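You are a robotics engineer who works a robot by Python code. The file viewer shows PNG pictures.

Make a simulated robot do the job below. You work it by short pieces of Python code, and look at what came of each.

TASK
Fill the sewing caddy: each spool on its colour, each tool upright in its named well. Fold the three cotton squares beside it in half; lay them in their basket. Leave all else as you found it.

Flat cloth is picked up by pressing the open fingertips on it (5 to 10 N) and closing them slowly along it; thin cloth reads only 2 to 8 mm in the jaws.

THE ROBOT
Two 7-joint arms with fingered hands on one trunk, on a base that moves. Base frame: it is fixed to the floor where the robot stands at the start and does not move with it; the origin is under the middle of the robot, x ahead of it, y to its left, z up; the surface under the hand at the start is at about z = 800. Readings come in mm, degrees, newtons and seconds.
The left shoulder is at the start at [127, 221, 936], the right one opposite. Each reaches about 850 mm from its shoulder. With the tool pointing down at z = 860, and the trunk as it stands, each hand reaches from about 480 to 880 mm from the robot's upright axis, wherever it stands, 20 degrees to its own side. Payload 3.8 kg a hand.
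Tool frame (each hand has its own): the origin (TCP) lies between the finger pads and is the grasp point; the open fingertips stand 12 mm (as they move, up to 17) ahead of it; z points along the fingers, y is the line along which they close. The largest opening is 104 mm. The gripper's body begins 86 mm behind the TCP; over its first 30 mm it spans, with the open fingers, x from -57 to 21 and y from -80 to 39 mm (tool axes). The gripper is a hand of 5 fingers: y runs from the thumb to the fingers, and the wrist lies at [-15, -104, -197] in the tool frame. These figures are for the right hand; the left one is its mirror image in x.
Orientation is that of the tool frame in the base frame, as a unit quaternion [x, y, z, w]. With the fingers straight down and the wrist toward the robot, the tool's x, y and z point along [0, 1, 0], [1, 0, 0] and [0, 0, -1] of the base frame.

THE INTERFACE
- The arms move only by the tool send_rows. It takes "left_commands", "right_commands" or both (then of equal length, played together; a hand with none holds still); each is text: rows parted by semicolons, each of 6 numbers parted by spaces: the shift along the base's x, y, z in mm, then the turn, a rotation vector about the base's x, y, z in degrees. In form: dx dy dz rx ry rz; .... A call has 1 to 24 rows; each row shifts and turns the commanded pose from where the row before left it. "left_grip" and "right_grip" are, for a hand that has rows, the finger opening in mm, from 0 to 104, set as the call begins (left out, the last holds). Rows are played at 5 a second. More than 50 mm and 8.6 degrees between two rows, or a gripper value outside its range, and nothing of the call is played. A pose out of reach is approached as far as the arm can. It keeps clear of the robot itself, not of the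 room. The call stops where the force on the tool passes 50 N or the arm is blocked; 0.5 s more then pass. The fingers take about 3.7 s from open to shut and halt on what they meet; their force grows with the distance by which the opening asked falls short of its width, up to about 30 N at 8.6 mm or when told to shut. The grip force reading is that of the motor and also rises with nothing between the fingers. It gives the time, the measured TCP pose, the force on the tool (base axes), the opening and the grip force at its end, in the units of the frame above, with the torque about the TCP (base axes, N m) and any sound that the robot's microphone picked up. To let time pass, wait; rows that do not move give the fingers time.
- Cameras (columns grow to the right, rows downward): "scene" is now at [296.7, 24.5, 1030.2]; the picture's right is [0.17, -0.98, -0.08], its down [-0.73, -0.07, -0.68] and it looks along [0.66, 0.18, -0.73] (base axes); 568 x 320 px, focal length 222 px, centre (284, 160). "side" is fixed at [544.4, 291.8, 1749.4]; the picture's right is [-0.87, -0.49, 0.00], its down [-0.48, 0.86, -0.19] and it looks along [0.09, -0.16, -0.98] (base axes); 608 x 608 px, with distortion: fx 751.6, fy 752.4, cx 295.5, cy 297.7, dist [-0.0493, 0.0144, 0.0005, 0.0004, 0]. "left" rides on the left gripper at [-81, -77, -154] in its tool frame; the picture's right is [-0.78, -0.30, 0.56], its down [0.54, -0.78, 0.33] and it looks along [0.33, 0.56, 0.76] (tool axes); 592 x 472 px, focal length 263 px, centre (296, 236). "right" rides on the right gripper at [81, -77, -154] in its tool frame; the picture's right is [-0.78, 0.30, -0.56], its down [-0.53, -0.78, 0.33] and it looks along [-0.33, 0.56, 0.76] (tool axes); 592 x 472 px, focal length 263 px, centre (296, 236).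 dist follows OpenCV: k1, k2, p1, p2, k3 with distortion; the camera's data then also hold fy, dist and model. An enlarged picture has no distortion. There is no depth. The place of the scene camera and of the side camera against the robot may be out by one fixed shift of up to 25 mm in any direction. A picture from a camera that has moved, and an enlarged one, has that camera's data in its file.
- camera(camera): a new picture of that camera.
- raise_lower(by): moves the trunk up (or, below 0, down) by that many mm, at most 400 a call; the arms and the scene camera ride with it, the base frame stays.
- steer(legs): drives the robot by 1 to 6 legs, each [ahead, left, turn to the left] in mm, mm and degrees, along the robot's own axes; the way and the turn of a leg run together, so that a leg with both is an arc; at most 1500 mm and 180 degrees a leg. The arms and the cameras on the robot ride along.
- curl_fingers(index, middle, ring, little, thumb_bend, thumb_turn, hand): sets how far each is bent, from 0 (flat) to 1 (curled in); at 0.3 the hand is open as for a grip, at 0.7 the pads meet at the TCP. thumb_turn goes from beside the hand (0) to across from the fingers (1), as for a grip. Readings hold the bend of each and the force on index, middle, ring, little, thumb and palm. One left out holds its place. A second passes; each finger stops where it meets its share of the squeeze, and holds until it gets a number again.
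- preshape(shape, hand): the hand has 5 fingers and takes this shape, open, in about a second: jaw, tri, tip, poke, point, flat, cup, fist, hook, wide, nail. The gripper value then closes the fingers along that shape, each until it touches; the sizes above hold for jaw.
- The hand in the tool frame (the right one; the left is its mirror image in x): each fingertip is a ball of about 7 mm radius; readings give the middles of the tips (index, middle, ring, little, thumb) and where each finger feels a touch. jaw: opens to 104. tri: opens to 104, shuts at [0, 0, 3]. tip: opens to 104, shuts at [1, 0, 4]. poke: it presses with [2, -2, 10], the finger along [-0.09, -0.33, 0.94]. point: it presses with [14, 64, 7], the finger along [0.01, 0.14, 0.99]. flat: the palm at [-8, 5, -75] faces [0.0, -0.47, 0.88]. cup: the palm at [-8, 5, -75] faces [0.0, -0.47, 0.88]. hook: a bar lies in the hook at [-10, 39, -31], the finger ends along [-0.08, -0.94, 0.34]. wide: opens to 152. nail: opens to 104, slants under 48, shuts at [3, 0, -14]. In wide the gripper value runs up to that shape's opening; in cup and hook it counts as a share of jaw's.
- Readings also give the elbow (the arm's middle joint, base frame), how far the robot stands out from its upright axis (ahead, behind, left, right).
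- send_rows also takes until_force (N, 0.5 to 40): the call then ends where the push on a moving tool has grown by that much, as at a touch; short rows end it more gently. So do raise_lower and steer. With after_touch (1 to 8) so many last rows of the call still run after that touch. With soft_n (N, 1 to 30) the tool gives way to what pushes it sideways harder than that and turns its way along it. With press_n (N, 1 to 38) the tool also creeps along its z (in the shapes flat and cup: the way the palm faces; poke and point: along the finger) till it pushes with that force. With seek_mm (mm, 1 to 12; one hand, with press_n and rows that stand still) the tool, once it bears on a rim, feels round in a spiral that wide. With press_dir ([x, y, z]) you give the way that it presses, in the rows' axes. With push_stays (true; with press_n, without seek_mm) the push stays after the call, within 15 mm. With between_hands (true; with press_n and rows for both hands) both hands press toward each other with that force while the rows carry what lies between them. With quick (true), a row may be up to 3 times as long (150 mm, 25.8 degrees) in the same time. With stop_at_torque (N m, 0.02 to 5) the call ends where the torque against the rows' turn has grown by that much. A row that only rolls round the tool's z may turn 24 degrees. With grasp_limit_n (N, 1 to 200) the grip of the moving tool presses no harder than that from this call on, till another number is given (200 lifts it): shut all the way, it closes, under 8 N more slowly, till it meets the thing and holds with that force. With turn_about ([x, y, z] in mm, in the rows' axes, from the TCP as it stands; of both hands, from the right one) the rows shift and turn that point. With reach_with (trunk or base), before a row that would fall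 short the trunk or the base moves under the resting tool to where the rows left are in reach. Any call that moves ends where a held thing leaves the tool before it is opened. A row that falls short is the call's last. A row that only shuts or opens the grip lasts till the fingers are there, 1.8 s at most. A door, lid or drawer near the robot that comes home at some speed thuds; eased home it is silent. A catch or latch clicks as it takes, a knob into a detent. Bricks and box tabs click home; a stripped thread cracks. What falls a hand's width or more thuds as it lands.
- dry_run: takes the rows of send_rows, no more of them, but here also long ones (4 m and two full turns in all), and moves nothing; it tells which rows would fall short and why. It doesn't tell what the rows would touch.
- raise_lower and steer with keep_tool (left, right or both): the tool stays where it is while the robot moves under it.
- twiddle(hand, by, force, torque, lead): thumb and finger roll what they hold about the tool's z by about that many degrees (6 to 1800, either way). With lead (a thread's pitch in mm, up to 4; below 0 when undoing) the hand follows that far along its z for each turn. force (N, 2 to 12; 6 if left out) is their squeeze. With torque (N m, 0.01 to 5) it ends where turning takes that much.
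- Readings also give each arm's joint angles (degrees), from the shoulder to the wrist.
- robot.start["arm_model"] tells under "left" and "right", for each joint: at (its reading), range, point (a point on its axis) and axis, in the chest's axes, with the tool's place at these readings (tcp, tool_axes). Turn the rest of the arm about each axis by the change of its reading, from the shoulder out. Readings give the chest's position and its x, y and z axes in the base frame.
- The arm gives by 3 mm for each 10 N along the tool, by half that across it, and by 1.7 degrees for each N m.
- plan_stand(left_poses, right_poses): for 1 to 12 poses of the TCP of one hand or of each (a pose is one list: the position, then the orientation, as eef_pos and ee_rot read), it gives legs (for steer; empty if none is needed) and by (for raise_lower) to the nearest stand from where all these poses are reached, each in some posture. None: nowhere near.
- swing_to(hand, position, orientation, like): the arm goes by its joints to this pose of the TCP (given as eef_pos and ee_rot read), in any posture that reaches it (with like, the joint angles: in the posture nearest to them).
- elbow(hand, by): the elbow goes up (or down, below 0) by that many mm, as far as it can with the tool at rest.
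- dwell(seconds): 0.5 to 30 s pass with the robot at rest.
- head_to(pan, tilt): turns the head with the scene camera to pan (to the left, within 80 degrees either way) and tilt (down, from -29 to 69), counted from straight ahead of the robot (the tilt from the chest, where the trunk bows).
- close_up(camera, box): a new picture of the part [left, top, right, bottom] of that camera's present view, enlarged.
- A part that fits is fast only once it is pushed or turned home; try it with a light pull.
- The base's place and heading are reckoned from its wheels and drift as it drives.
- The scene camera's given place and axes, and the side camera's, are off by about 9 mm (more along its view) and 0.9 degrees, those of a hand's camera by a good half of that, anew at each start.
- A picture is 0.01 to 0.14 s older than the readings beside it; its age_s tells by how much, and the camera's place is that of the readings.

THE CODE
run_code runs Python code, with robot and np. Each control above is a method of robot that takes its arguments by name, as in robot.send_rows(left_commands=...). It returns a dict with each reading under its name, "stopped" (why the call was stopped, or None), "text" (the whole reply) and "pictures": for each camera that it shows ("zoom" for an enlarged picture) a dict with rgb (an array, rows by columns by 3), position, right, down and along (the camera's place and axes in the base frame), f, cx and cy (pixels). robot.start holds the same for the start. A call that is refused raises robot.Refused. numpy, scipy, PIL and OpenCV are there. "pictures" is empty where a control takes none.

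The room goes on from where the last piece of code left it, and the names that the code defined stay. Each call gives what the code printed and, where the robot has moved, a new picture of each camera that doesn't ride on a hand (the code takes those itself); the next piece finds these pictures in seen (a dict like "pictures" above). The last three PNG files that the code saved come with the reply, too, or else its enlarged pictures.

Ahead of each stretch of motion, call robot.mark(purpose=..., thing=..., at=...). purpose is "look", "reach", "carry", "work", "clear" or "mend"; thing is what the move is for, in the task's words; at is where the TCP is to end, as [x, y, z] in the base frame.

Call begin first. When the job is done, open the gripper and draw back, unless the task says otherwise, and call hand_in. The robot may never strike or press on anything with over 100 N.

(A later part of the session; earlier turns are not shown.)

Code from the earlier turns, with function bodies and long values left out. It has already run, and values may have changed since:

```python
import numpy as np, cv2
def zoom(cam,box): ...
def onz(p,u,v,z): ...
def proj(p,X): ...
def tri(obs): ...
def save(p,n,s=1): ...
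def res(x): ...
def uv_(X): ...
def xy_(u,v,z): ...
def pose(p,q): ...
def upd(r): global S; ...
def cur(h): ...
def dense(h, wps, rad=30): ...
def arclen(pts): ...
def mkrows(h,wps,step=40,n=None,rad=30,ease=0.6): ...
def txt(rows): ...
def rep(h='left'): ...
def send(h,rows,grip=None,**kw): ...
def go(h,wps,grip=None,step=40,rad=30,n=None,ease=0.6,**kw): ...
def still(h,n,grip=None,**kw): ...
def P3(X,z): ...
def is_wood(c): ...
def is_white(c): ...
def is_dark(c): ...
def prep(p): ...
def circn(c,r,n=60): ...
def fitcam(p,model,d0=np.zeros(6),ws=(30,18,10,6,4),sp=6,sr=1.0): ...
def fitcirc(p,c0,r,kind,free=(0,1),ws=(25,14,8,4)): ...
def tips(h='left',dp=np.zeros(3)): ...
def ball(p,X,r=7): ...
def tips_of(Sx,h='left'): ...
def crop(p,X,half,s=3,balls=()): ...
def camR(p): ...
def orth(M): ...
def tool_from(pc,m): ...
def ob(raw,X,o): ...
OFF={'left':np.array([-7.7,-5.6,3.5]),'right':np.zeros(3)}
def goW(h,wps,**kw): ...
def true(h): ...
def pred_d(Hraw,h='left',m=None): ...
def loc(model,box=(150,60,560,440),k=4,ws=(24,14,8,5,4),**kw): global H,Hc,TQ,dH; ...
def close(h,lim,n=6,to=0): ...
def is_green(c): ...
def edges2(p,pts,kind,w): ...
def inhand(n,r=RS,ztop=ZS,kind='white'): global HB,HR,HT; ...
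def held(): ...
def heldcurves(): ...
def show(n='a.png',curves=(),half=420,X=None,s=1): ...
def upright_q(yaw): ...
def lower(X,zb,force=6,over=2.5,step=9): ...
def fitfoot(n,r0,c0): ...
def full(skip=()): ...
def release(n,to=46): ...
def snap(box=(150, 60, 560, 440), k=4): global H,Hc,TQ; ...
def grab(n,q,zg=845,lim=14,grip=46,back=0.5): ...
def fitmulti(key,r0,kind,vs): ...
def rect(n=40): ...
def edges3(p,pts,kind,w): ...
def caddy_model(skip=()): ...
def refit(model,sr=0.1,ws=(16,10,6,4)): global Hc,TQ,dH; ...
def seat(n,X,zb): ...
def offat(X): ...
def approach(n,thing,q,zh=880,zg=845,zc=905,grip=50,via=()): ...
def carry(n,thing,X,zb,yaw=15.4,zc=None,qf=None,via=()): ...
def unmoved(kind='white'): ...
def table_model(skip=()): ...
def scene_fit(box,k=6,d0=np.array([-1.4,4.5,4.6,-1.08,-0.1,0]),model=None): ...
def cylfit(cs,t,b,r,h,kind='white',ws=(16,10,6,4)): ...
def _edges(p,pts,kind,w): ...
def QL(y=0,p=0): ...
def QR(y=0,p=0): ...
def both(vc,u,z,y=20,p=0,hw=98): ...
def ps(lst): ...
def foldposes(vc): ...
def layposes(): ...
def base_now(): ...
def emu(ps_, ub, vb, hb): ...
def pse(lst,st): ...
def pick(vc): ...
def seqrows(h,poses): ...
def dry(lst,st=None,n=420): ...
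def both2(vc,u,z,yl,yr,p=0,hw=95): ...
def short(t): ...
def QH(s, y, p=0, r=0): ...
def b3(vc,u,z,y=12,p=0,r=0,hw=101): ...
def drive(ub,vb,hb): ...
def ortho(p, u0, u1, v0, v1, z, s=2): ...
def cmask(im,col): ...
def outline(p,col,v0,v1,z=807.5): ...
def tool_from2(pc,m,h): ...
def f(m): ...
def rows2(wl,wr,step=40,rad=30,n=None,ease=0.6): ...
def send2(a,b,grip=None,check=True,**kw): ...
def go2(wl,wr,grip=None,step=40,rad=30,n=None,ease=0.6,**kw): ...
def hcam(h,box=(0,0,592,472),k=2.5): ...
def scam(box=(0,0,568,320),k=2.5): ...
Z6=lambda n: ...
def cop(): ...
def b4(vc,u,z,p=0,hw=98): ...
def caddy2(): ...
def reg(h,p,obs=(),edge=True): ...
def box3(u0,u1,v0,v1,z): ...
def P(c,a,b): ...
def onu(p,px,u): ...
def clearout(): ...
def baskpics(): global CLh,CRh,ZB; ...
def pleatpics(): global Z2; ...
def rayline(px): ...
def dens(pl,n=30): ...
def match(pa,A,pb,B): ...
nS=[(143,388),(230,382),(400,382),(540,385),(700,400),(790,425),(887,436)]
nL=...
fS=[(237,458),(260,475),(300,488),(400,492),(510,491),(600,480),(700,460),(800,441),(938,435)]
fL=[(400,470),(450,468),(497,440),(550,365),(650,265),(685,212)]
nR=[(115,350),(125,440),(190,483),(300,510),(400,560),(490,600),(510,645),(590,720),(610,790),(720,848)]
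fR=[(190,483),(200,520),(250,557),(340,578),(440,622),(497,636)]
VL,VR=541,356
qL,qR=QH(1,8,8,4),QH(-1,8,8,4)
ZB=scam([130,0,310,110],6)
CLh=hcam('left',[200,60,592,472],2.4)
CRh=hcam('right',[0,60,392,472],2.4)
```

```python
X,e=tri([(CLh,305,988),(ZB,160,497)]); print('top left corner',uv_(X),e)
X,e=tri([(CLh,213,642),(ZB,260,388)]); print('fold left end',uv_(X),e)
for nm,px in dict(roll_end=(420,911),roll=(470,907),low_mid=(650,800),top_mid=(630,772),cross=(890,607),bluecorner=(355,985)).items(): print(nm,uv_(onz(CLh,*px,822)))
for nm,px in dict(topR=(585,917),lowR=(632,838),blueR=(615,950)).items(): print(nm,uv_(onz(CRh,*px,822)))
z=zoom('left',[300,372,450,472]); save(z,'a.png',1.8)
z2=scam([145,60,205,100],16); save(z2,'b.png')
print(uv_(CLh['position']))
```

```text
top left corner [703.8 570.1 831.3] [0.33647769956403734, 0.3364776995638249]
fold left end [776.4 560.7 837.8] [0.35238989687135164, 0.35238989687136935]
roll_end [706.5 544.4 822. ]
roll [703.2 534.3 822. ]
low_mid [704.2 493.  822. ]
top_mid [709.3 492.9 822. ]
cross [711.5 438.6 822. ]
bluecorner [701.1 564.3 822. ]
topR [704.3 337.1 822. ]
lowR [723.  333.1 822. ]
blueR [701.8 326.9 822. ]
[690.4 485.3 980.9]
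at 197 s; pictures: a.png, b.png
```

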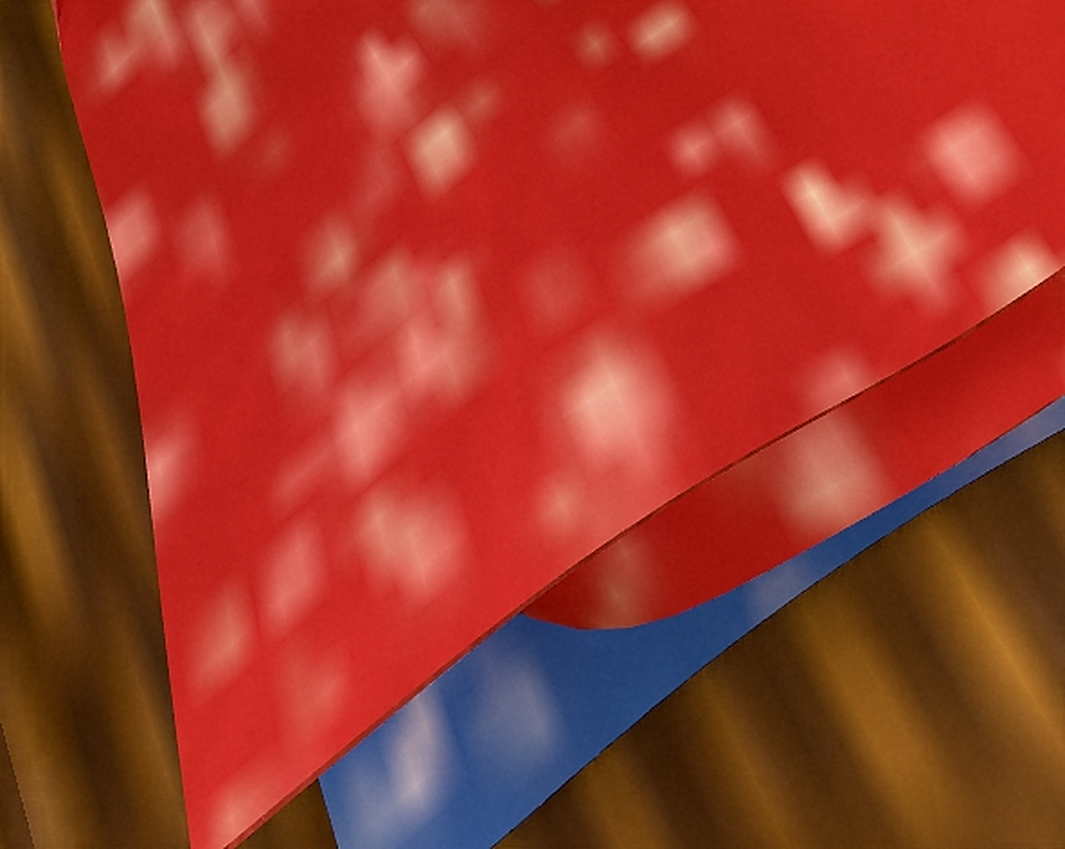

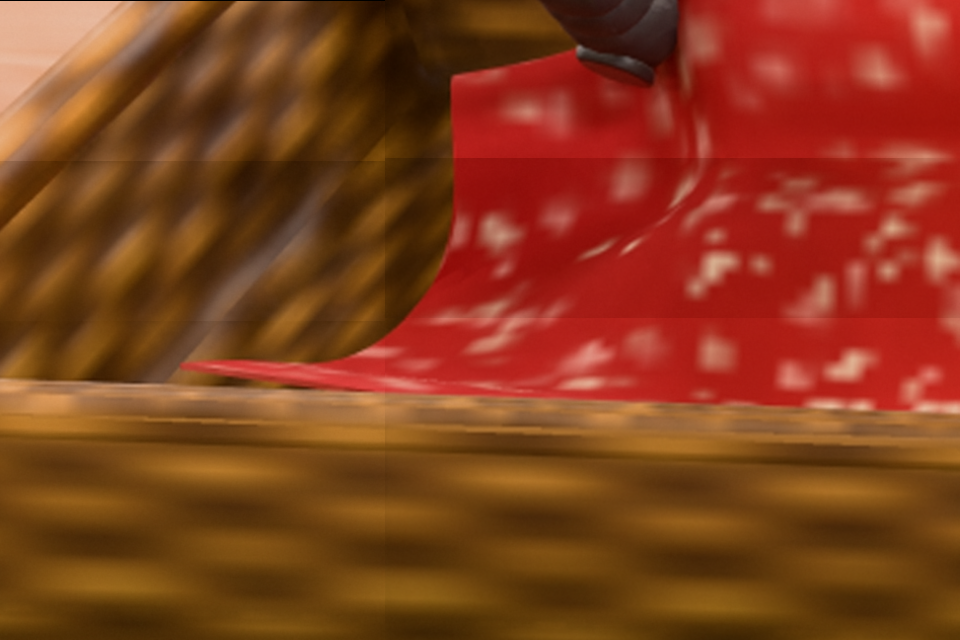

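```python
VL,VR=537,352
robot.mark(purpose='mend',thing='red cotton square',at=list(xy_(738,VL,935)-OFF['left']))
path=[(768,900),(728,962),(690,990),(664,982),(698,953),(738,936)]
r=go2([(xy_(u,VL,z),None) for u,z in path],[(xy_(u,VR,z-4),None) for u,z in path],n=22,rad=18,ease=0.3)
ZB=scam([130,0,310,110],6); save(ZB,'a.png')
CLh=hcam('left',[240,140,592,452],2.8); save(CLh,'b.png')
CRh=hcam('right',[0,80,340,440],2.6); save(CRh,'c.png')
```

```text
left t 201.6 pos [574.7, 722.1, 931.6] F [-0.2, -0.3, 0.2] w 0.0 ff [0.1, 0.1, 0.0, 0.0, 0.0, 0.1] stop None
right t 201.6 pos [622.7, 547.4, 923.1] F [-0.3, 0.3, 0.1] w 3.5 ff [0.0, 0.0, 0.0, 0.1, 0.1, 0.1] stop None
uv [738.  537.2 936.4] [737.8 352.4 932.2]
at 203 s; pictures: scene, side, a.png, b.png, c.png
```

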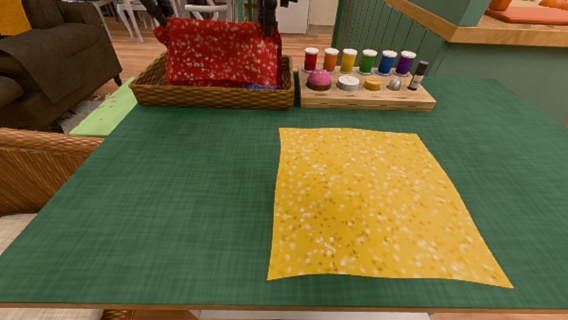

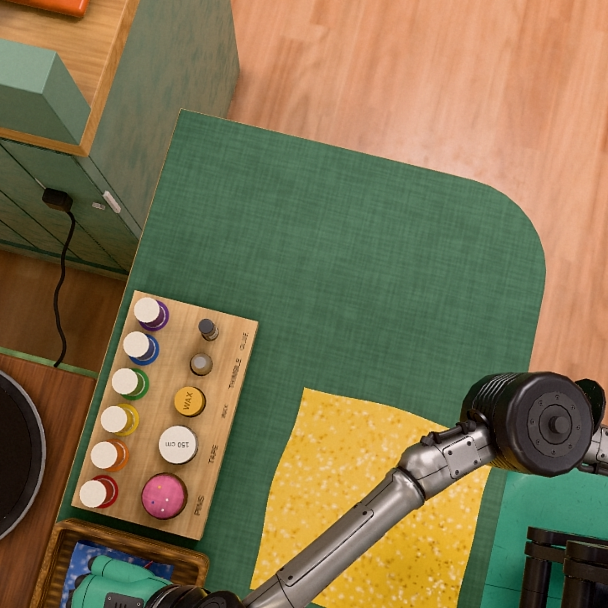

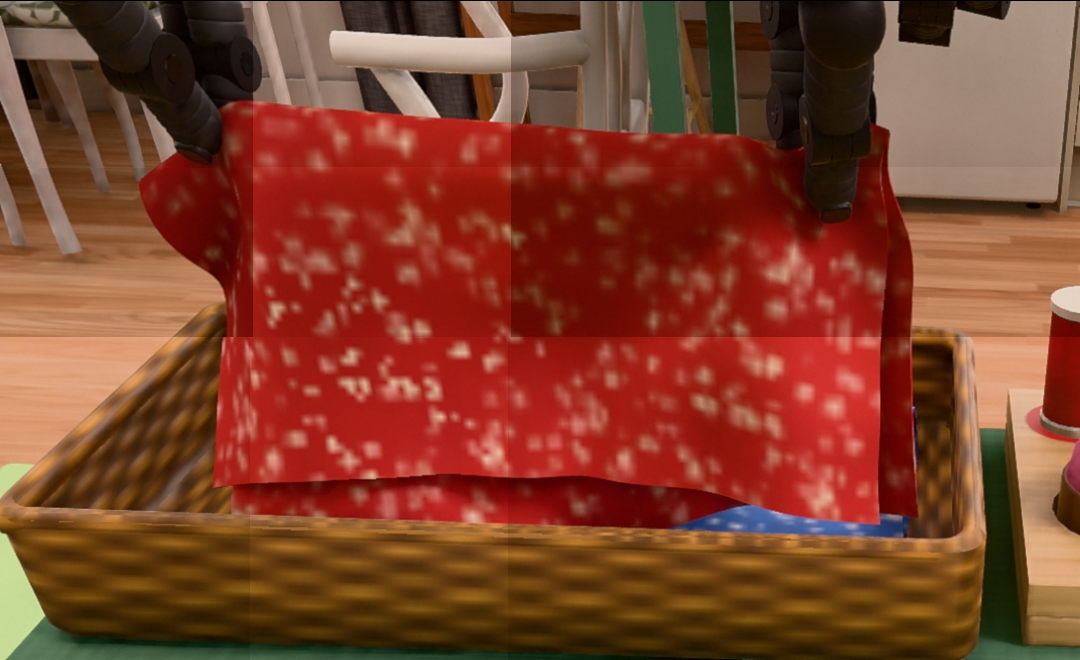

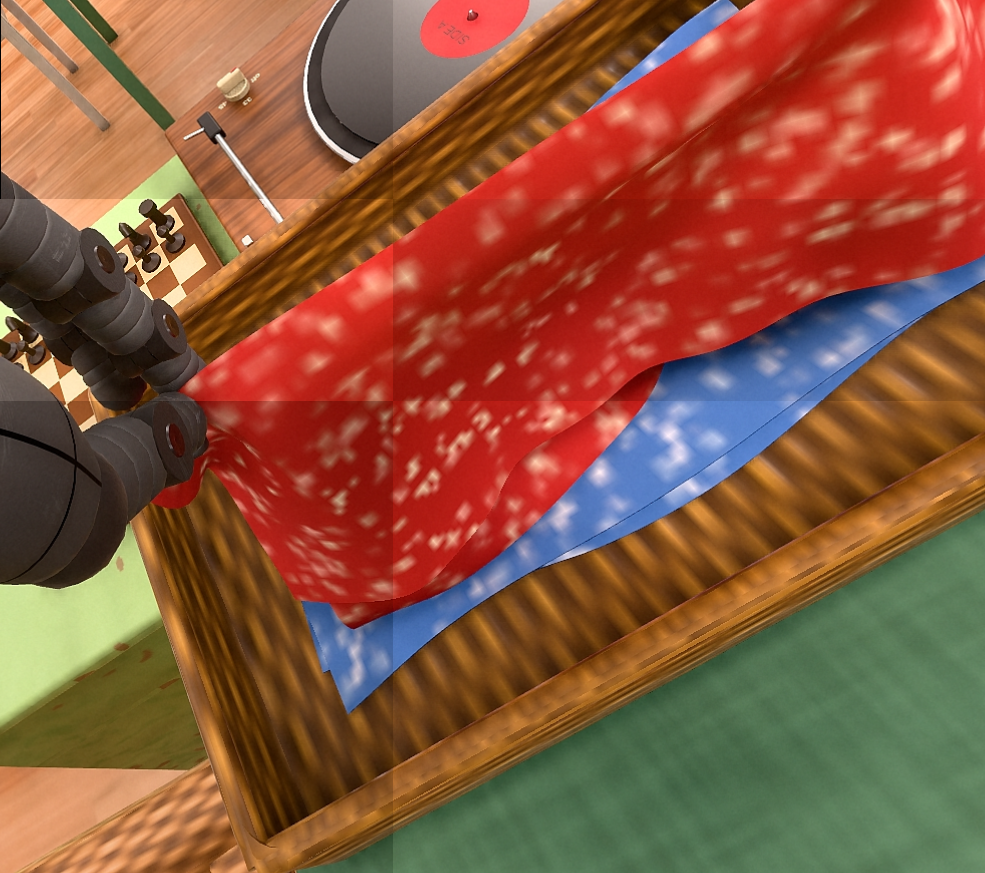

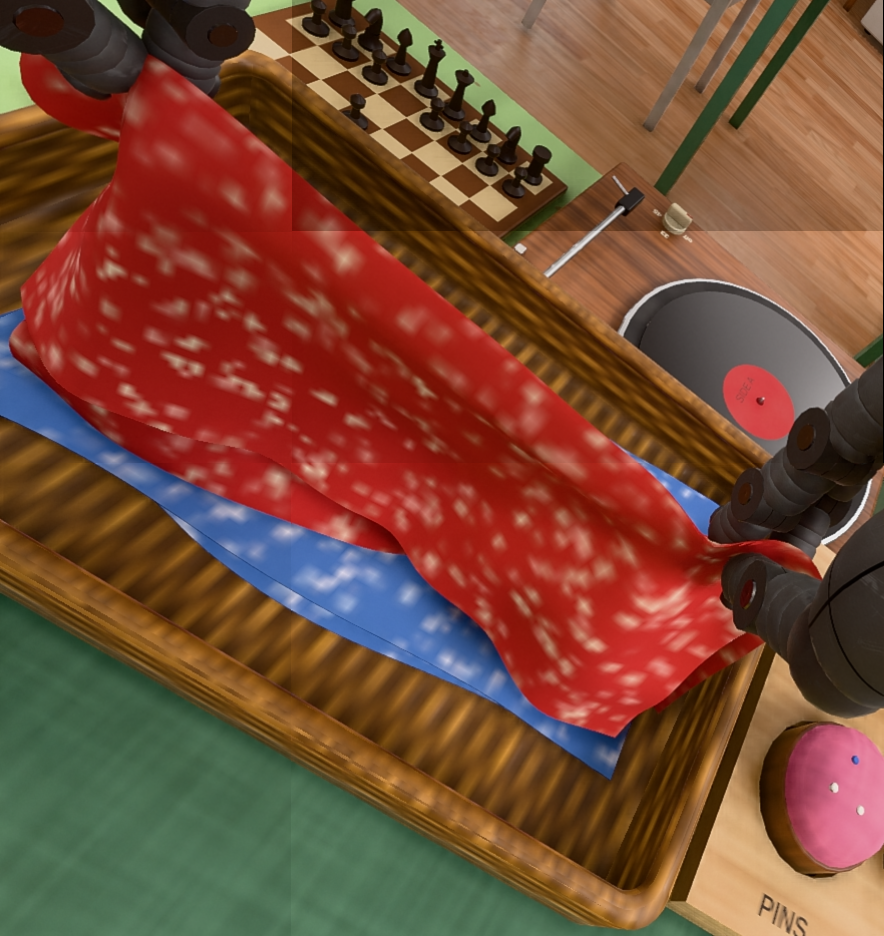

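```python
za=hcam('left',[335,325,415,385],12); save(za,'a.png')
zb=hcam('right',[0,180,70,250],12); save(zb,'b.png')
X,e=tri([(CLh,355,628),(CRh,10,352)]); print('low corner',uv_(X),e)
X,e=tri([(CLh,298,600),(ZB,214,487)]); print('top corner',uv_(X),e)
for px in [(355,628),(460,580),(560,500),(655,385)]: print(uv_(onz(CLh,*px,821)))
X,e=tri([(CRh,615,737),(ZB,878,523)]); print('top right corner',uv_(X),e)
zc=scam([150,55,200,95],18); save(zc,'c.png')
```

```text
low corner [708.7 549.2 829.4] [1.7481691792274665, 1.7481691792275018]
top corner [728.1 563.6 825.6] [0.3154075682391226, 0.3154075682392214]
[713.  551.6 821. ]
[708.5 515.  821. ]
[712.4 476.6 821. ]
[724.9 433.5 821. ]
top right corner [709.  333.5 830.7] [0.06659213899081265, 0.06659213899072026]
at 203 s; pictures: a.png, b.png, c.png
```

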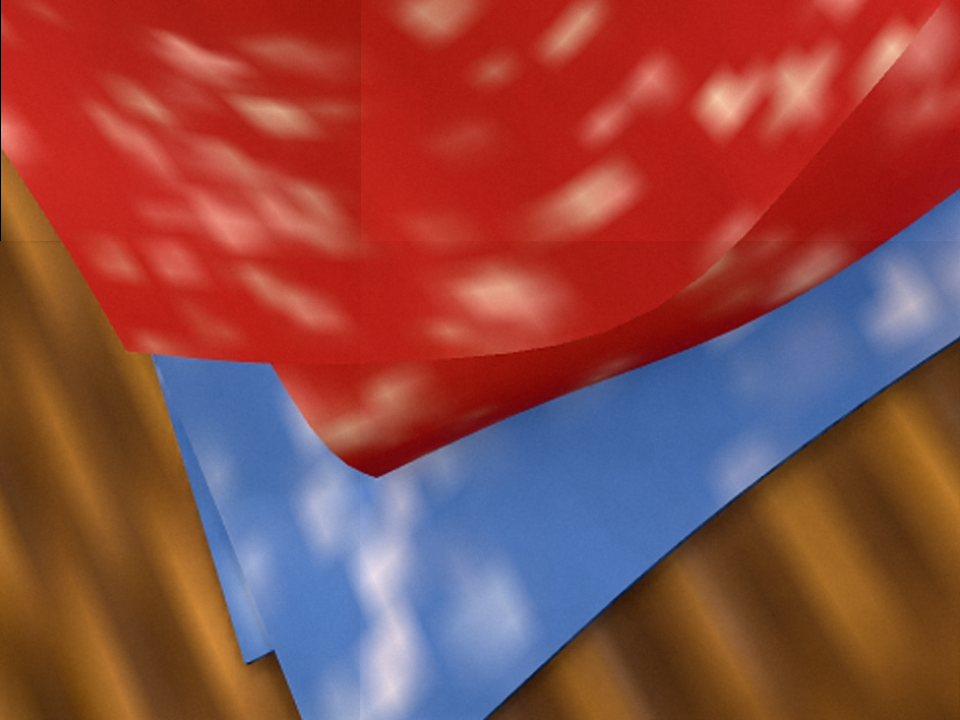

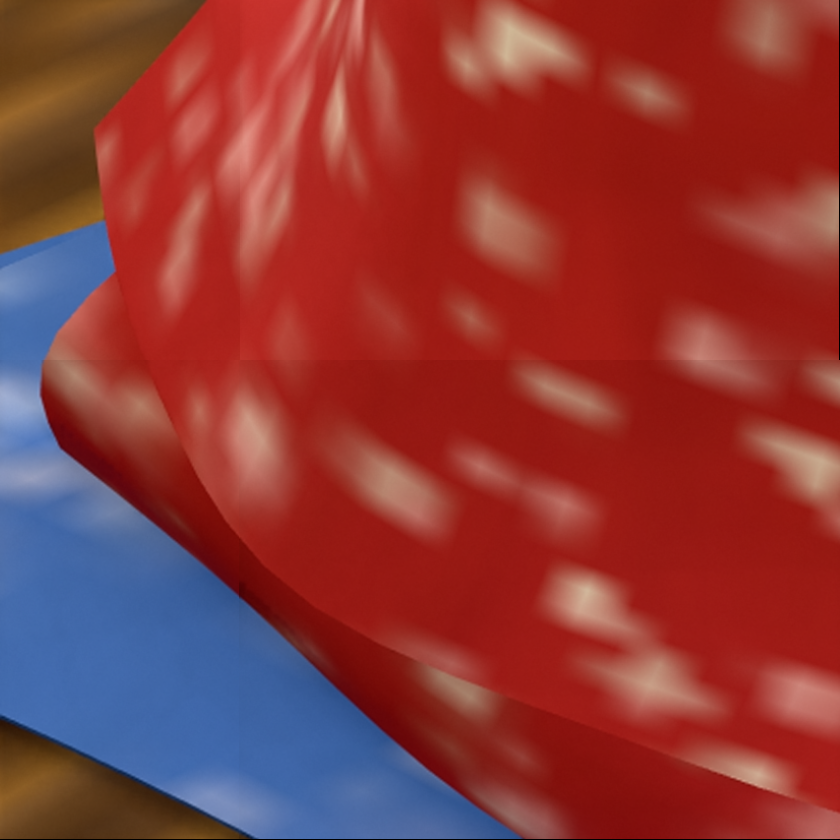

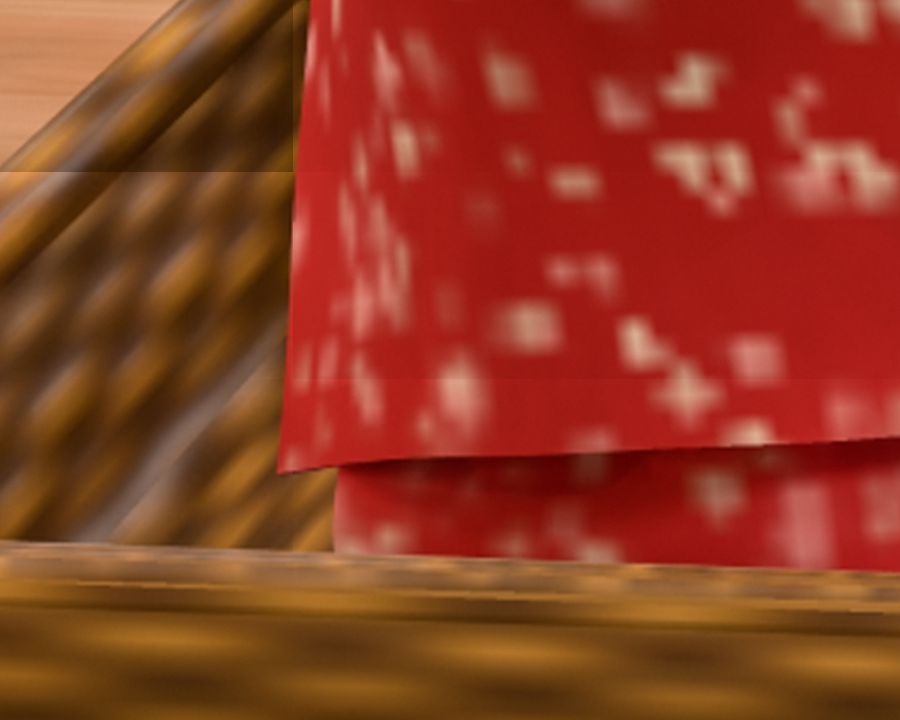

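```python
robot.mark(purpose='mend',thing='red cotton square',at=list(xy_(790,VL,846)-OFF['left']))
path=[(712,985),(645,994),(604,964),(665,955),(718,932),(752,903),(778,872),(790,846)]
dz=[4,4,4,4,3,2,1,0]
r=go2([(xy_(u,VL,z),None) for u,z in path],[(xy_(u,VR,z-d),None) for (u,z),d in zip(path,dz)],n=24,rad=18,ease=0.3)
ZB=scam([130,0,310,110],6); save(ZB,'a.png')
CLh=hcam('left',[200,60,592,472],2.4); save(CLh,'b.png')
CRh=hcam('right',[0,60,392,472],2.4); save(CRh,'c.png')
```

```text
left t 208.5 pos [624.0, 735.5, 840.9] F [0.0, -1.0, 0.2] w 0.0 ff [0.1, 0.0, 0.0, 0.0, 0.0, 0.0] stop None
right t 208.5 pos [672.5, 560.2, 836.8] F [-0.3, 0.6, 0.0] w 3.5 ff [0.0, 0.1, 0.0, 0.1, 0.1, 0.1] stop None
uv [789.1 537.1 845.7] [789.2 351.5 845.9]
at 209 s; pictures: scene, side, a.png, b.png, c.png
```

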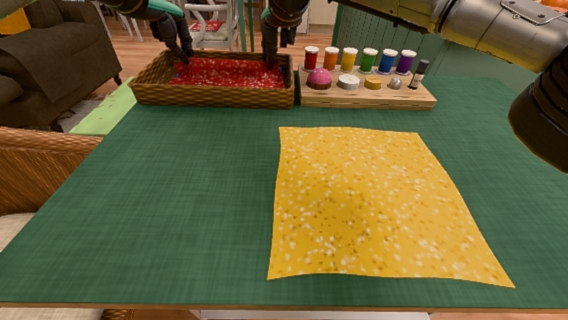

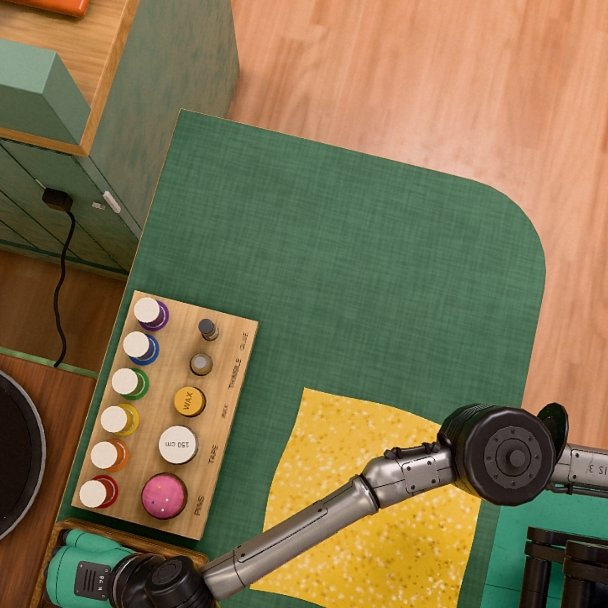

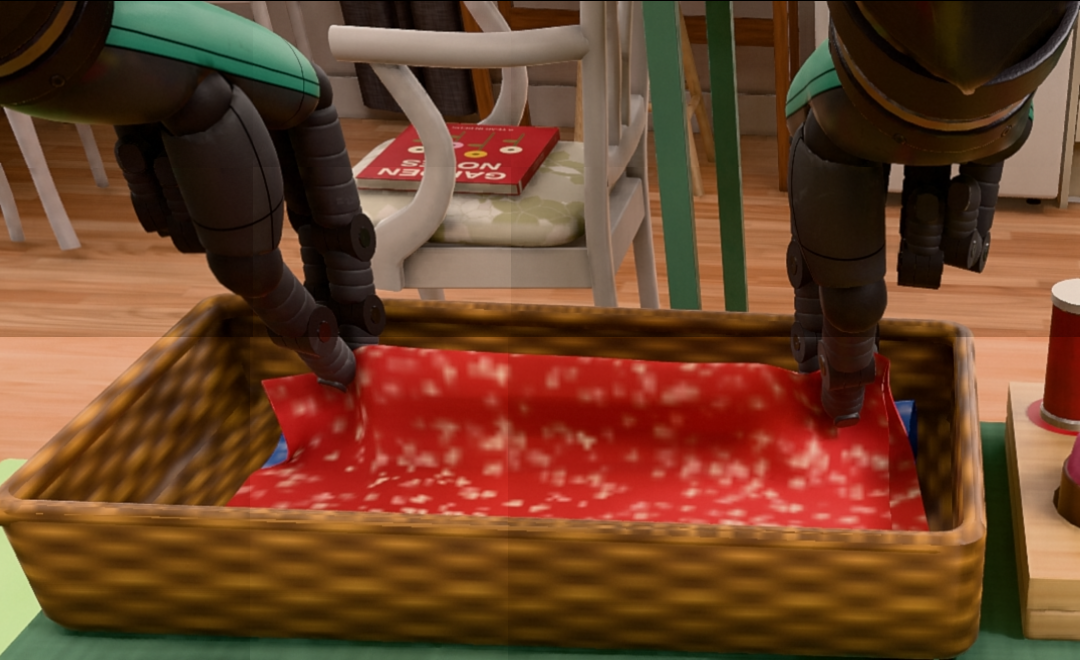

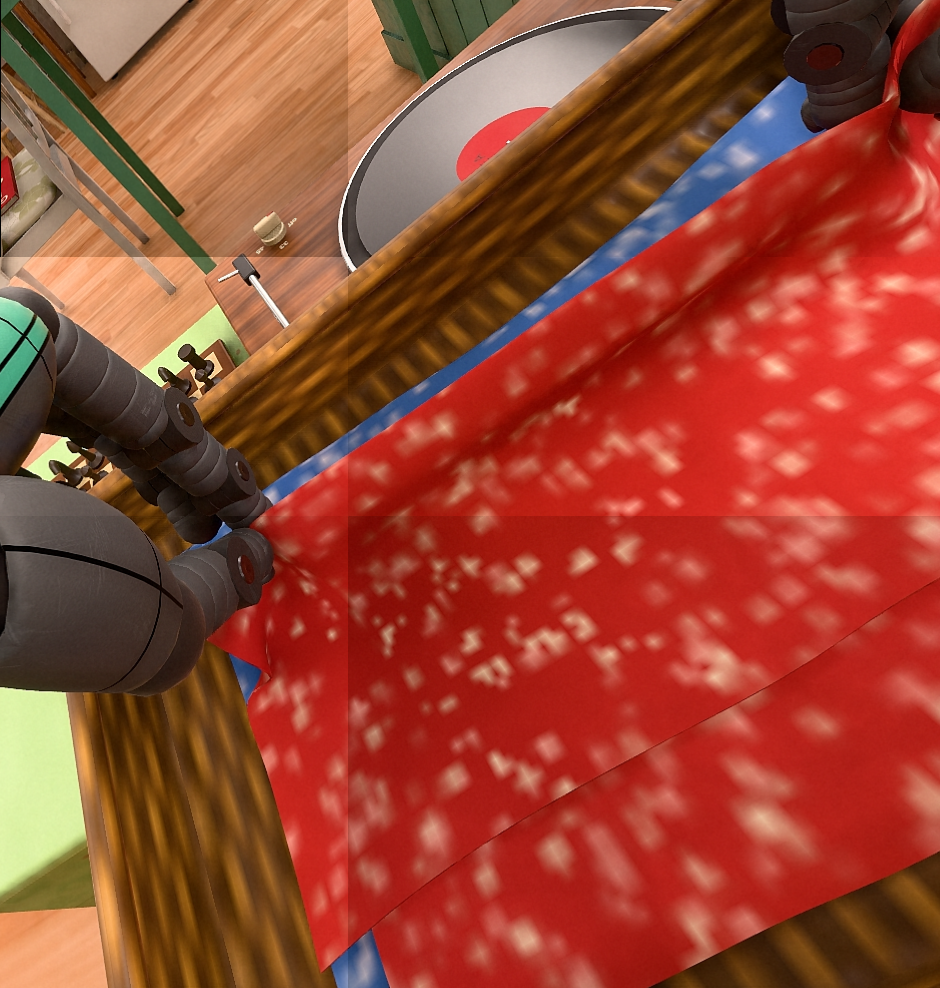

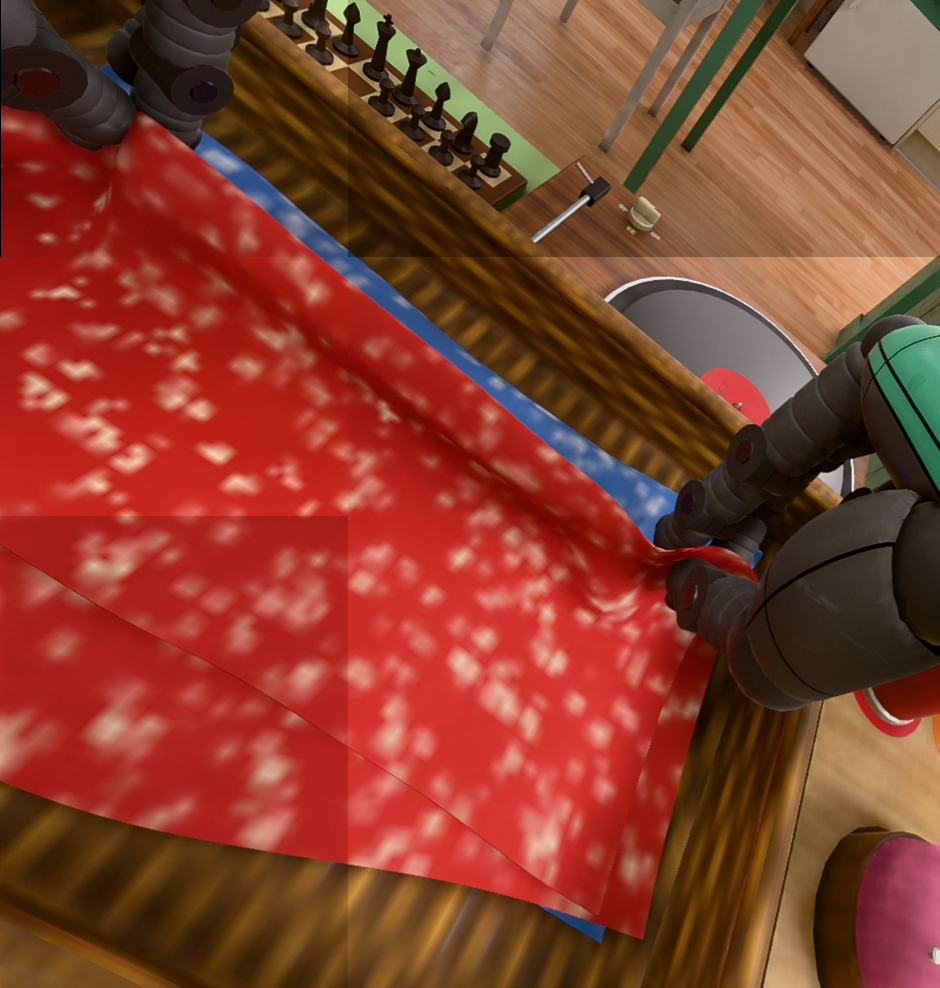

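```python
print('top L',[uv_(onz(CLh,*px,821))[:2].round() for px in [(321,972),(373,928),(480,845),(630,762),(790,670),(939,578)]])
print('low L',[uv_(onz(CLh,*px,816))[:2].round() for px in [(373,930),(392,987),(650,987),(800,912),(939,852)]])
print('top R',[uv_(onz(CRh,*px,821))[:2].round() for px in [(0,543),(150,635),(300,718),(450,815),(598,915)]])
print('low R',[uv_(onz(CRh,*px,816))[:2].round() for px in [(0,780),(200,838),(350,864),(540,905),(643,939)]])
print('blue R',uv_(onz(CRh,602,942,816)))
z=hcam('right',[0,300,200,472],4); save(z,'a.png')
for u in (668,672,676,680): print(u,proj(CRh,xy_(u,400,815)))
```

```text
top L [array([705., 567.]), array([708., 552.]), array([711., 522.]), array([710., 488.]), array([711., 454.]), array([711., 425.])]
low L [array([708., 554.]), array([698., 555.]), array([682., 509.]), array([682., 481.]), array([682., 458.])]
top R [array([709., 477.]), array([708., 446.]), array([709., 412.]), array([708., 373.]), array([706., 329.])]
low R [array([680., 446.]), array([686., 412.]), array([693., 385.]), array([703., 342.]), array([707., 313.])]
blue R [702.6 323.3 816. ]
668 [174.4 977.7]
672 [194.6 950.6]
676 [213.8 924.9]
680 [232.1 900.3]
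at 209 s; pictures: a.png
```

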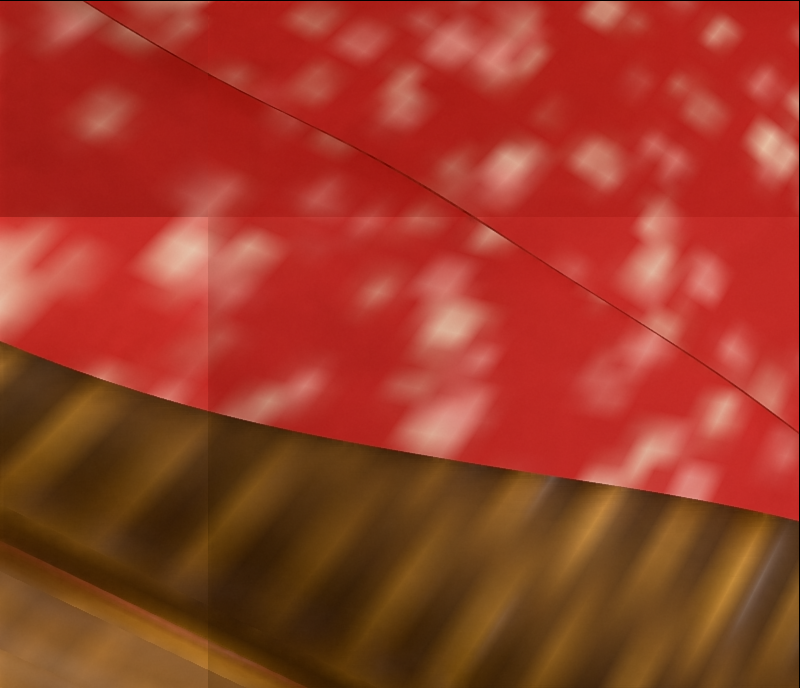

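```python
robot.mark(purpose='mend',thing='red cotton square',at=list(xy_(695,535,933)-OFF['left']))
r=go2([(xy_(768,537,870),None),(xy_(741,536,898),None),(xy_(714,535,924),None),(xy_(695,535,933),None)],[(xy_(772,352,868),None),(xy_(750,352,893),None),(xy_(730,352,913),None),(xy_(715,352,919),None)],n=10,rad=15,ease=0.3)
ZB=scam([130,0,310,110],6); save(ZB,'a.png')
CLh=hcam('left',[240,140,592,420],3); save(CLh,'b.png')
CRh=hcam('right',[0,80,340,420],2.8); save(CRh,'c.png')
```

```text
left t 210.9 pos [534.3, 708.5, 928.3] F [-0.2, -0.1, 0.4] w 0.0 ff [0.0, 0.0, 0.0, 0.1, 0.0, 0.0] stop None
right t 210.9 pos [600.7, 541.0, 910.4] F [-0.1, 0.5, -0.1] w 3.5 ff [0.0, 0.1, 0.0, 0.0, 0.1, 0.0] stop None
uv [695.4 534.9 933.1] [714.9 352.1 919.5]
at 211 s; pictures: scene, side, a.png, b.png, c.png
```

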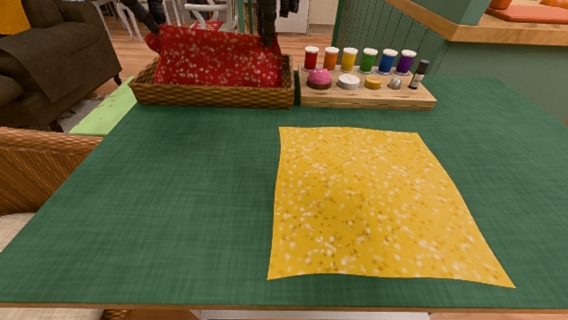

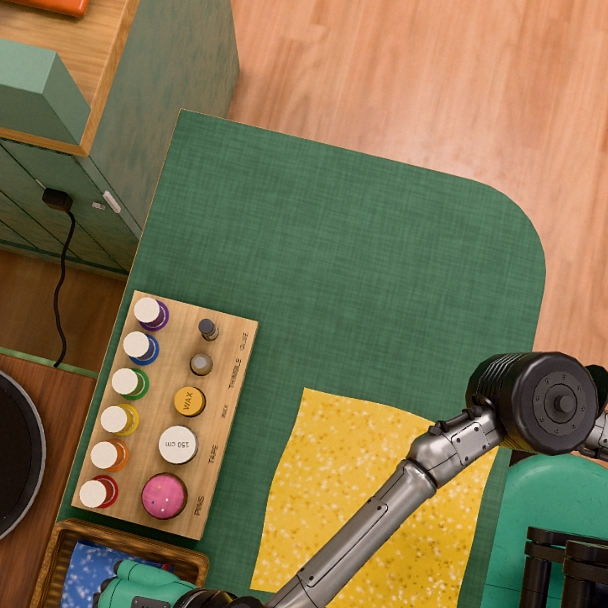

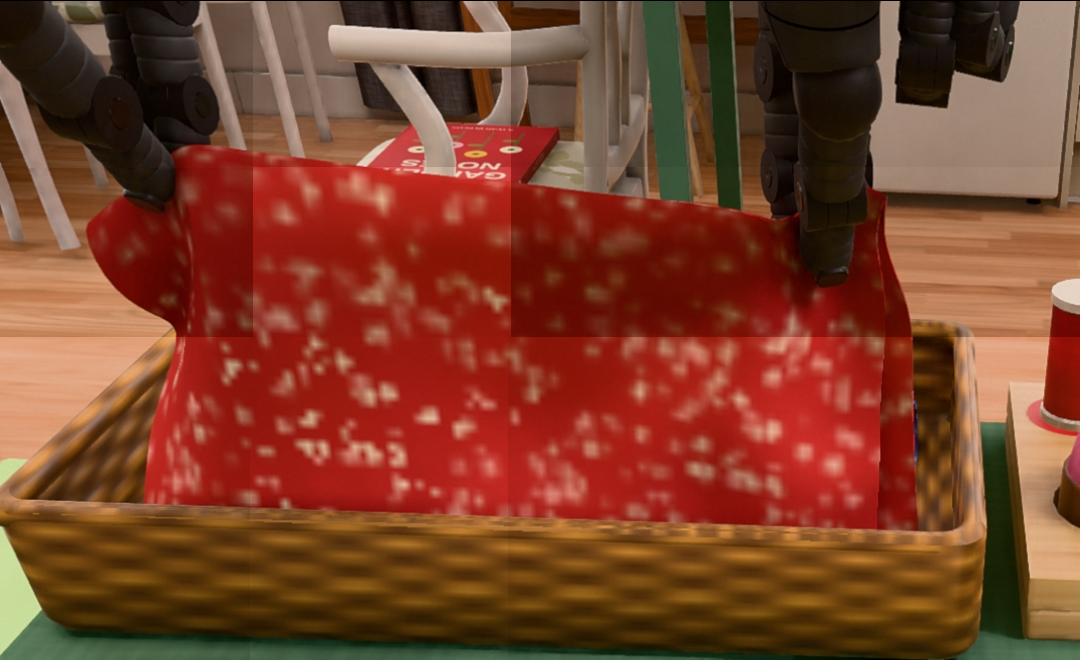

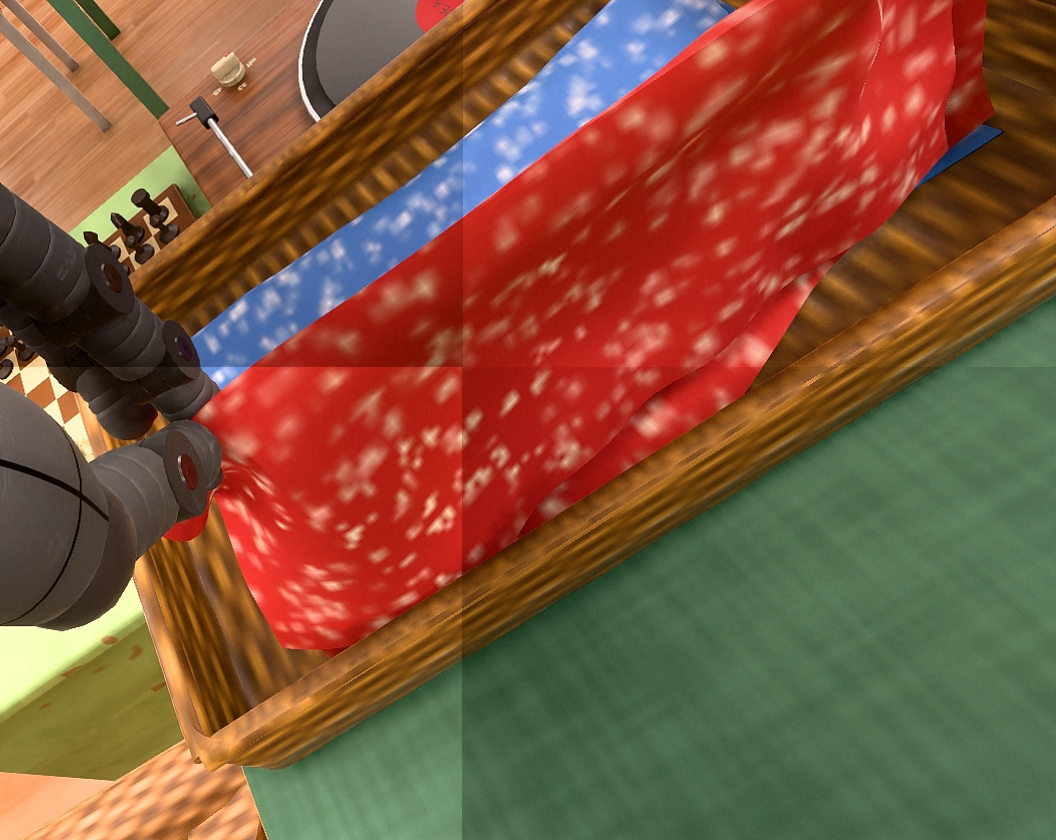

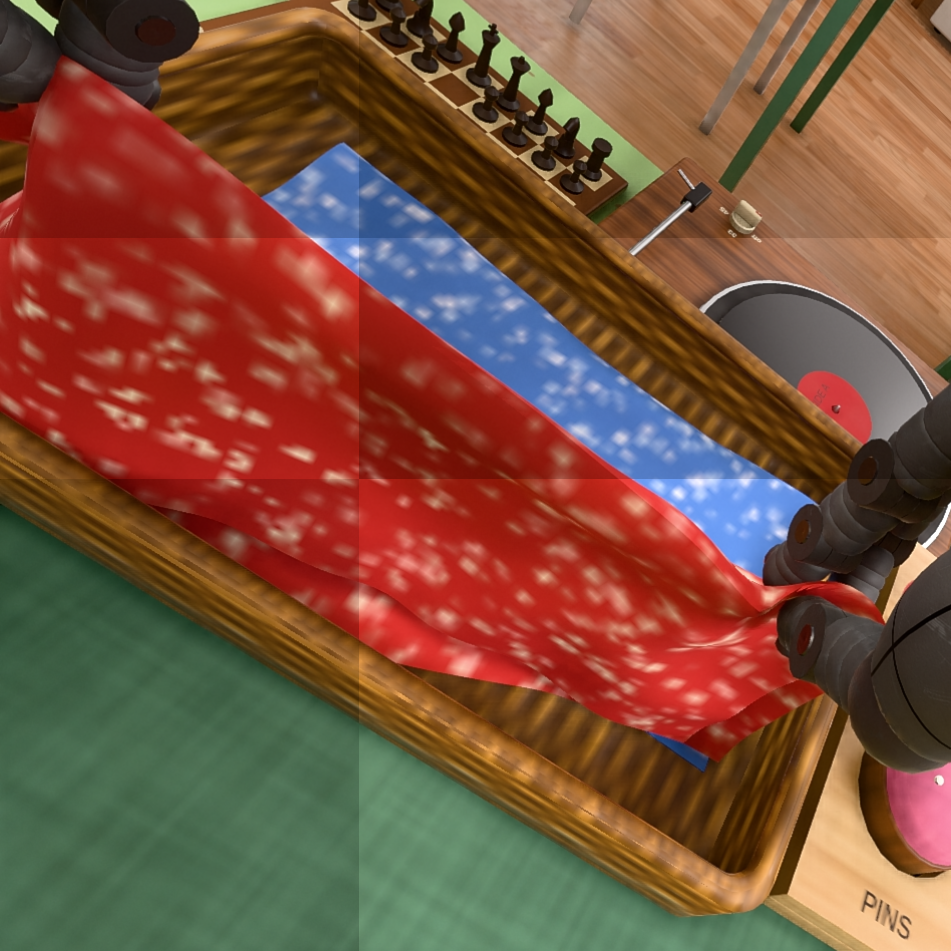

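```python
print([uv_(onz(CLh,*px,824))[:2].round() for px in [(285,648),(525,525),(640,405),(780,295),(947,147)]],[uv_(onz(CLh,*px,816))[:2].round() for px in [(745,392),(820,280),(993,115)]])
robot.mark(purpose='carry',thing='red cotton square',at=list(xy_(767,536,846)-OFF['left']))
r=go2([(xy_(693,535,920),None),(xy_(722,535,897),None),(xy_(751,536,870),None),(xy_(767,536,846),None)],[(xy_(714,352,911),None),(xy_(742,352,893),None),(xy_(770,352,869),None),(xy_(787,352,846),None)],n=11,rad=10,ease=0.3)
ZB=scam([130,0,310,110],6); save(ZB,'a.png')
CLh=hcam('left',[200,60,592,472],2.4); save(CLh,'b.png')
CRh=hcam('right',[0,60,392,472],2.4); save(CRh,'c.png')
```

```text
[array([689., 571.]), array([681., 489.]), array([691., 442.]), array([695., 395.]), array([703., 339.])] [array([682., 419.]), array([696., 383.]), array([707., 321.])]
left t 214.2 pos [603.2, 729.1, 840.8] F [-0.1, -0.1, 0.2] w 0.0 ff [0.1, 0.0, 0.0, 0.1, 0.0, 0.0] stop None
right t 214.2 pos [671.0, 560.2, 836.7] F [-0.2, 0.2, -0.2] w 3.5 ff [0.0, 0.0, 0.1, 0.0, 0.0, 0.1] stop None
uv [767.3 536.4 845.6] [787.8 351.9 845.8]
at 214 s; pictures: scene, side, a.png, b.png, c.png
```

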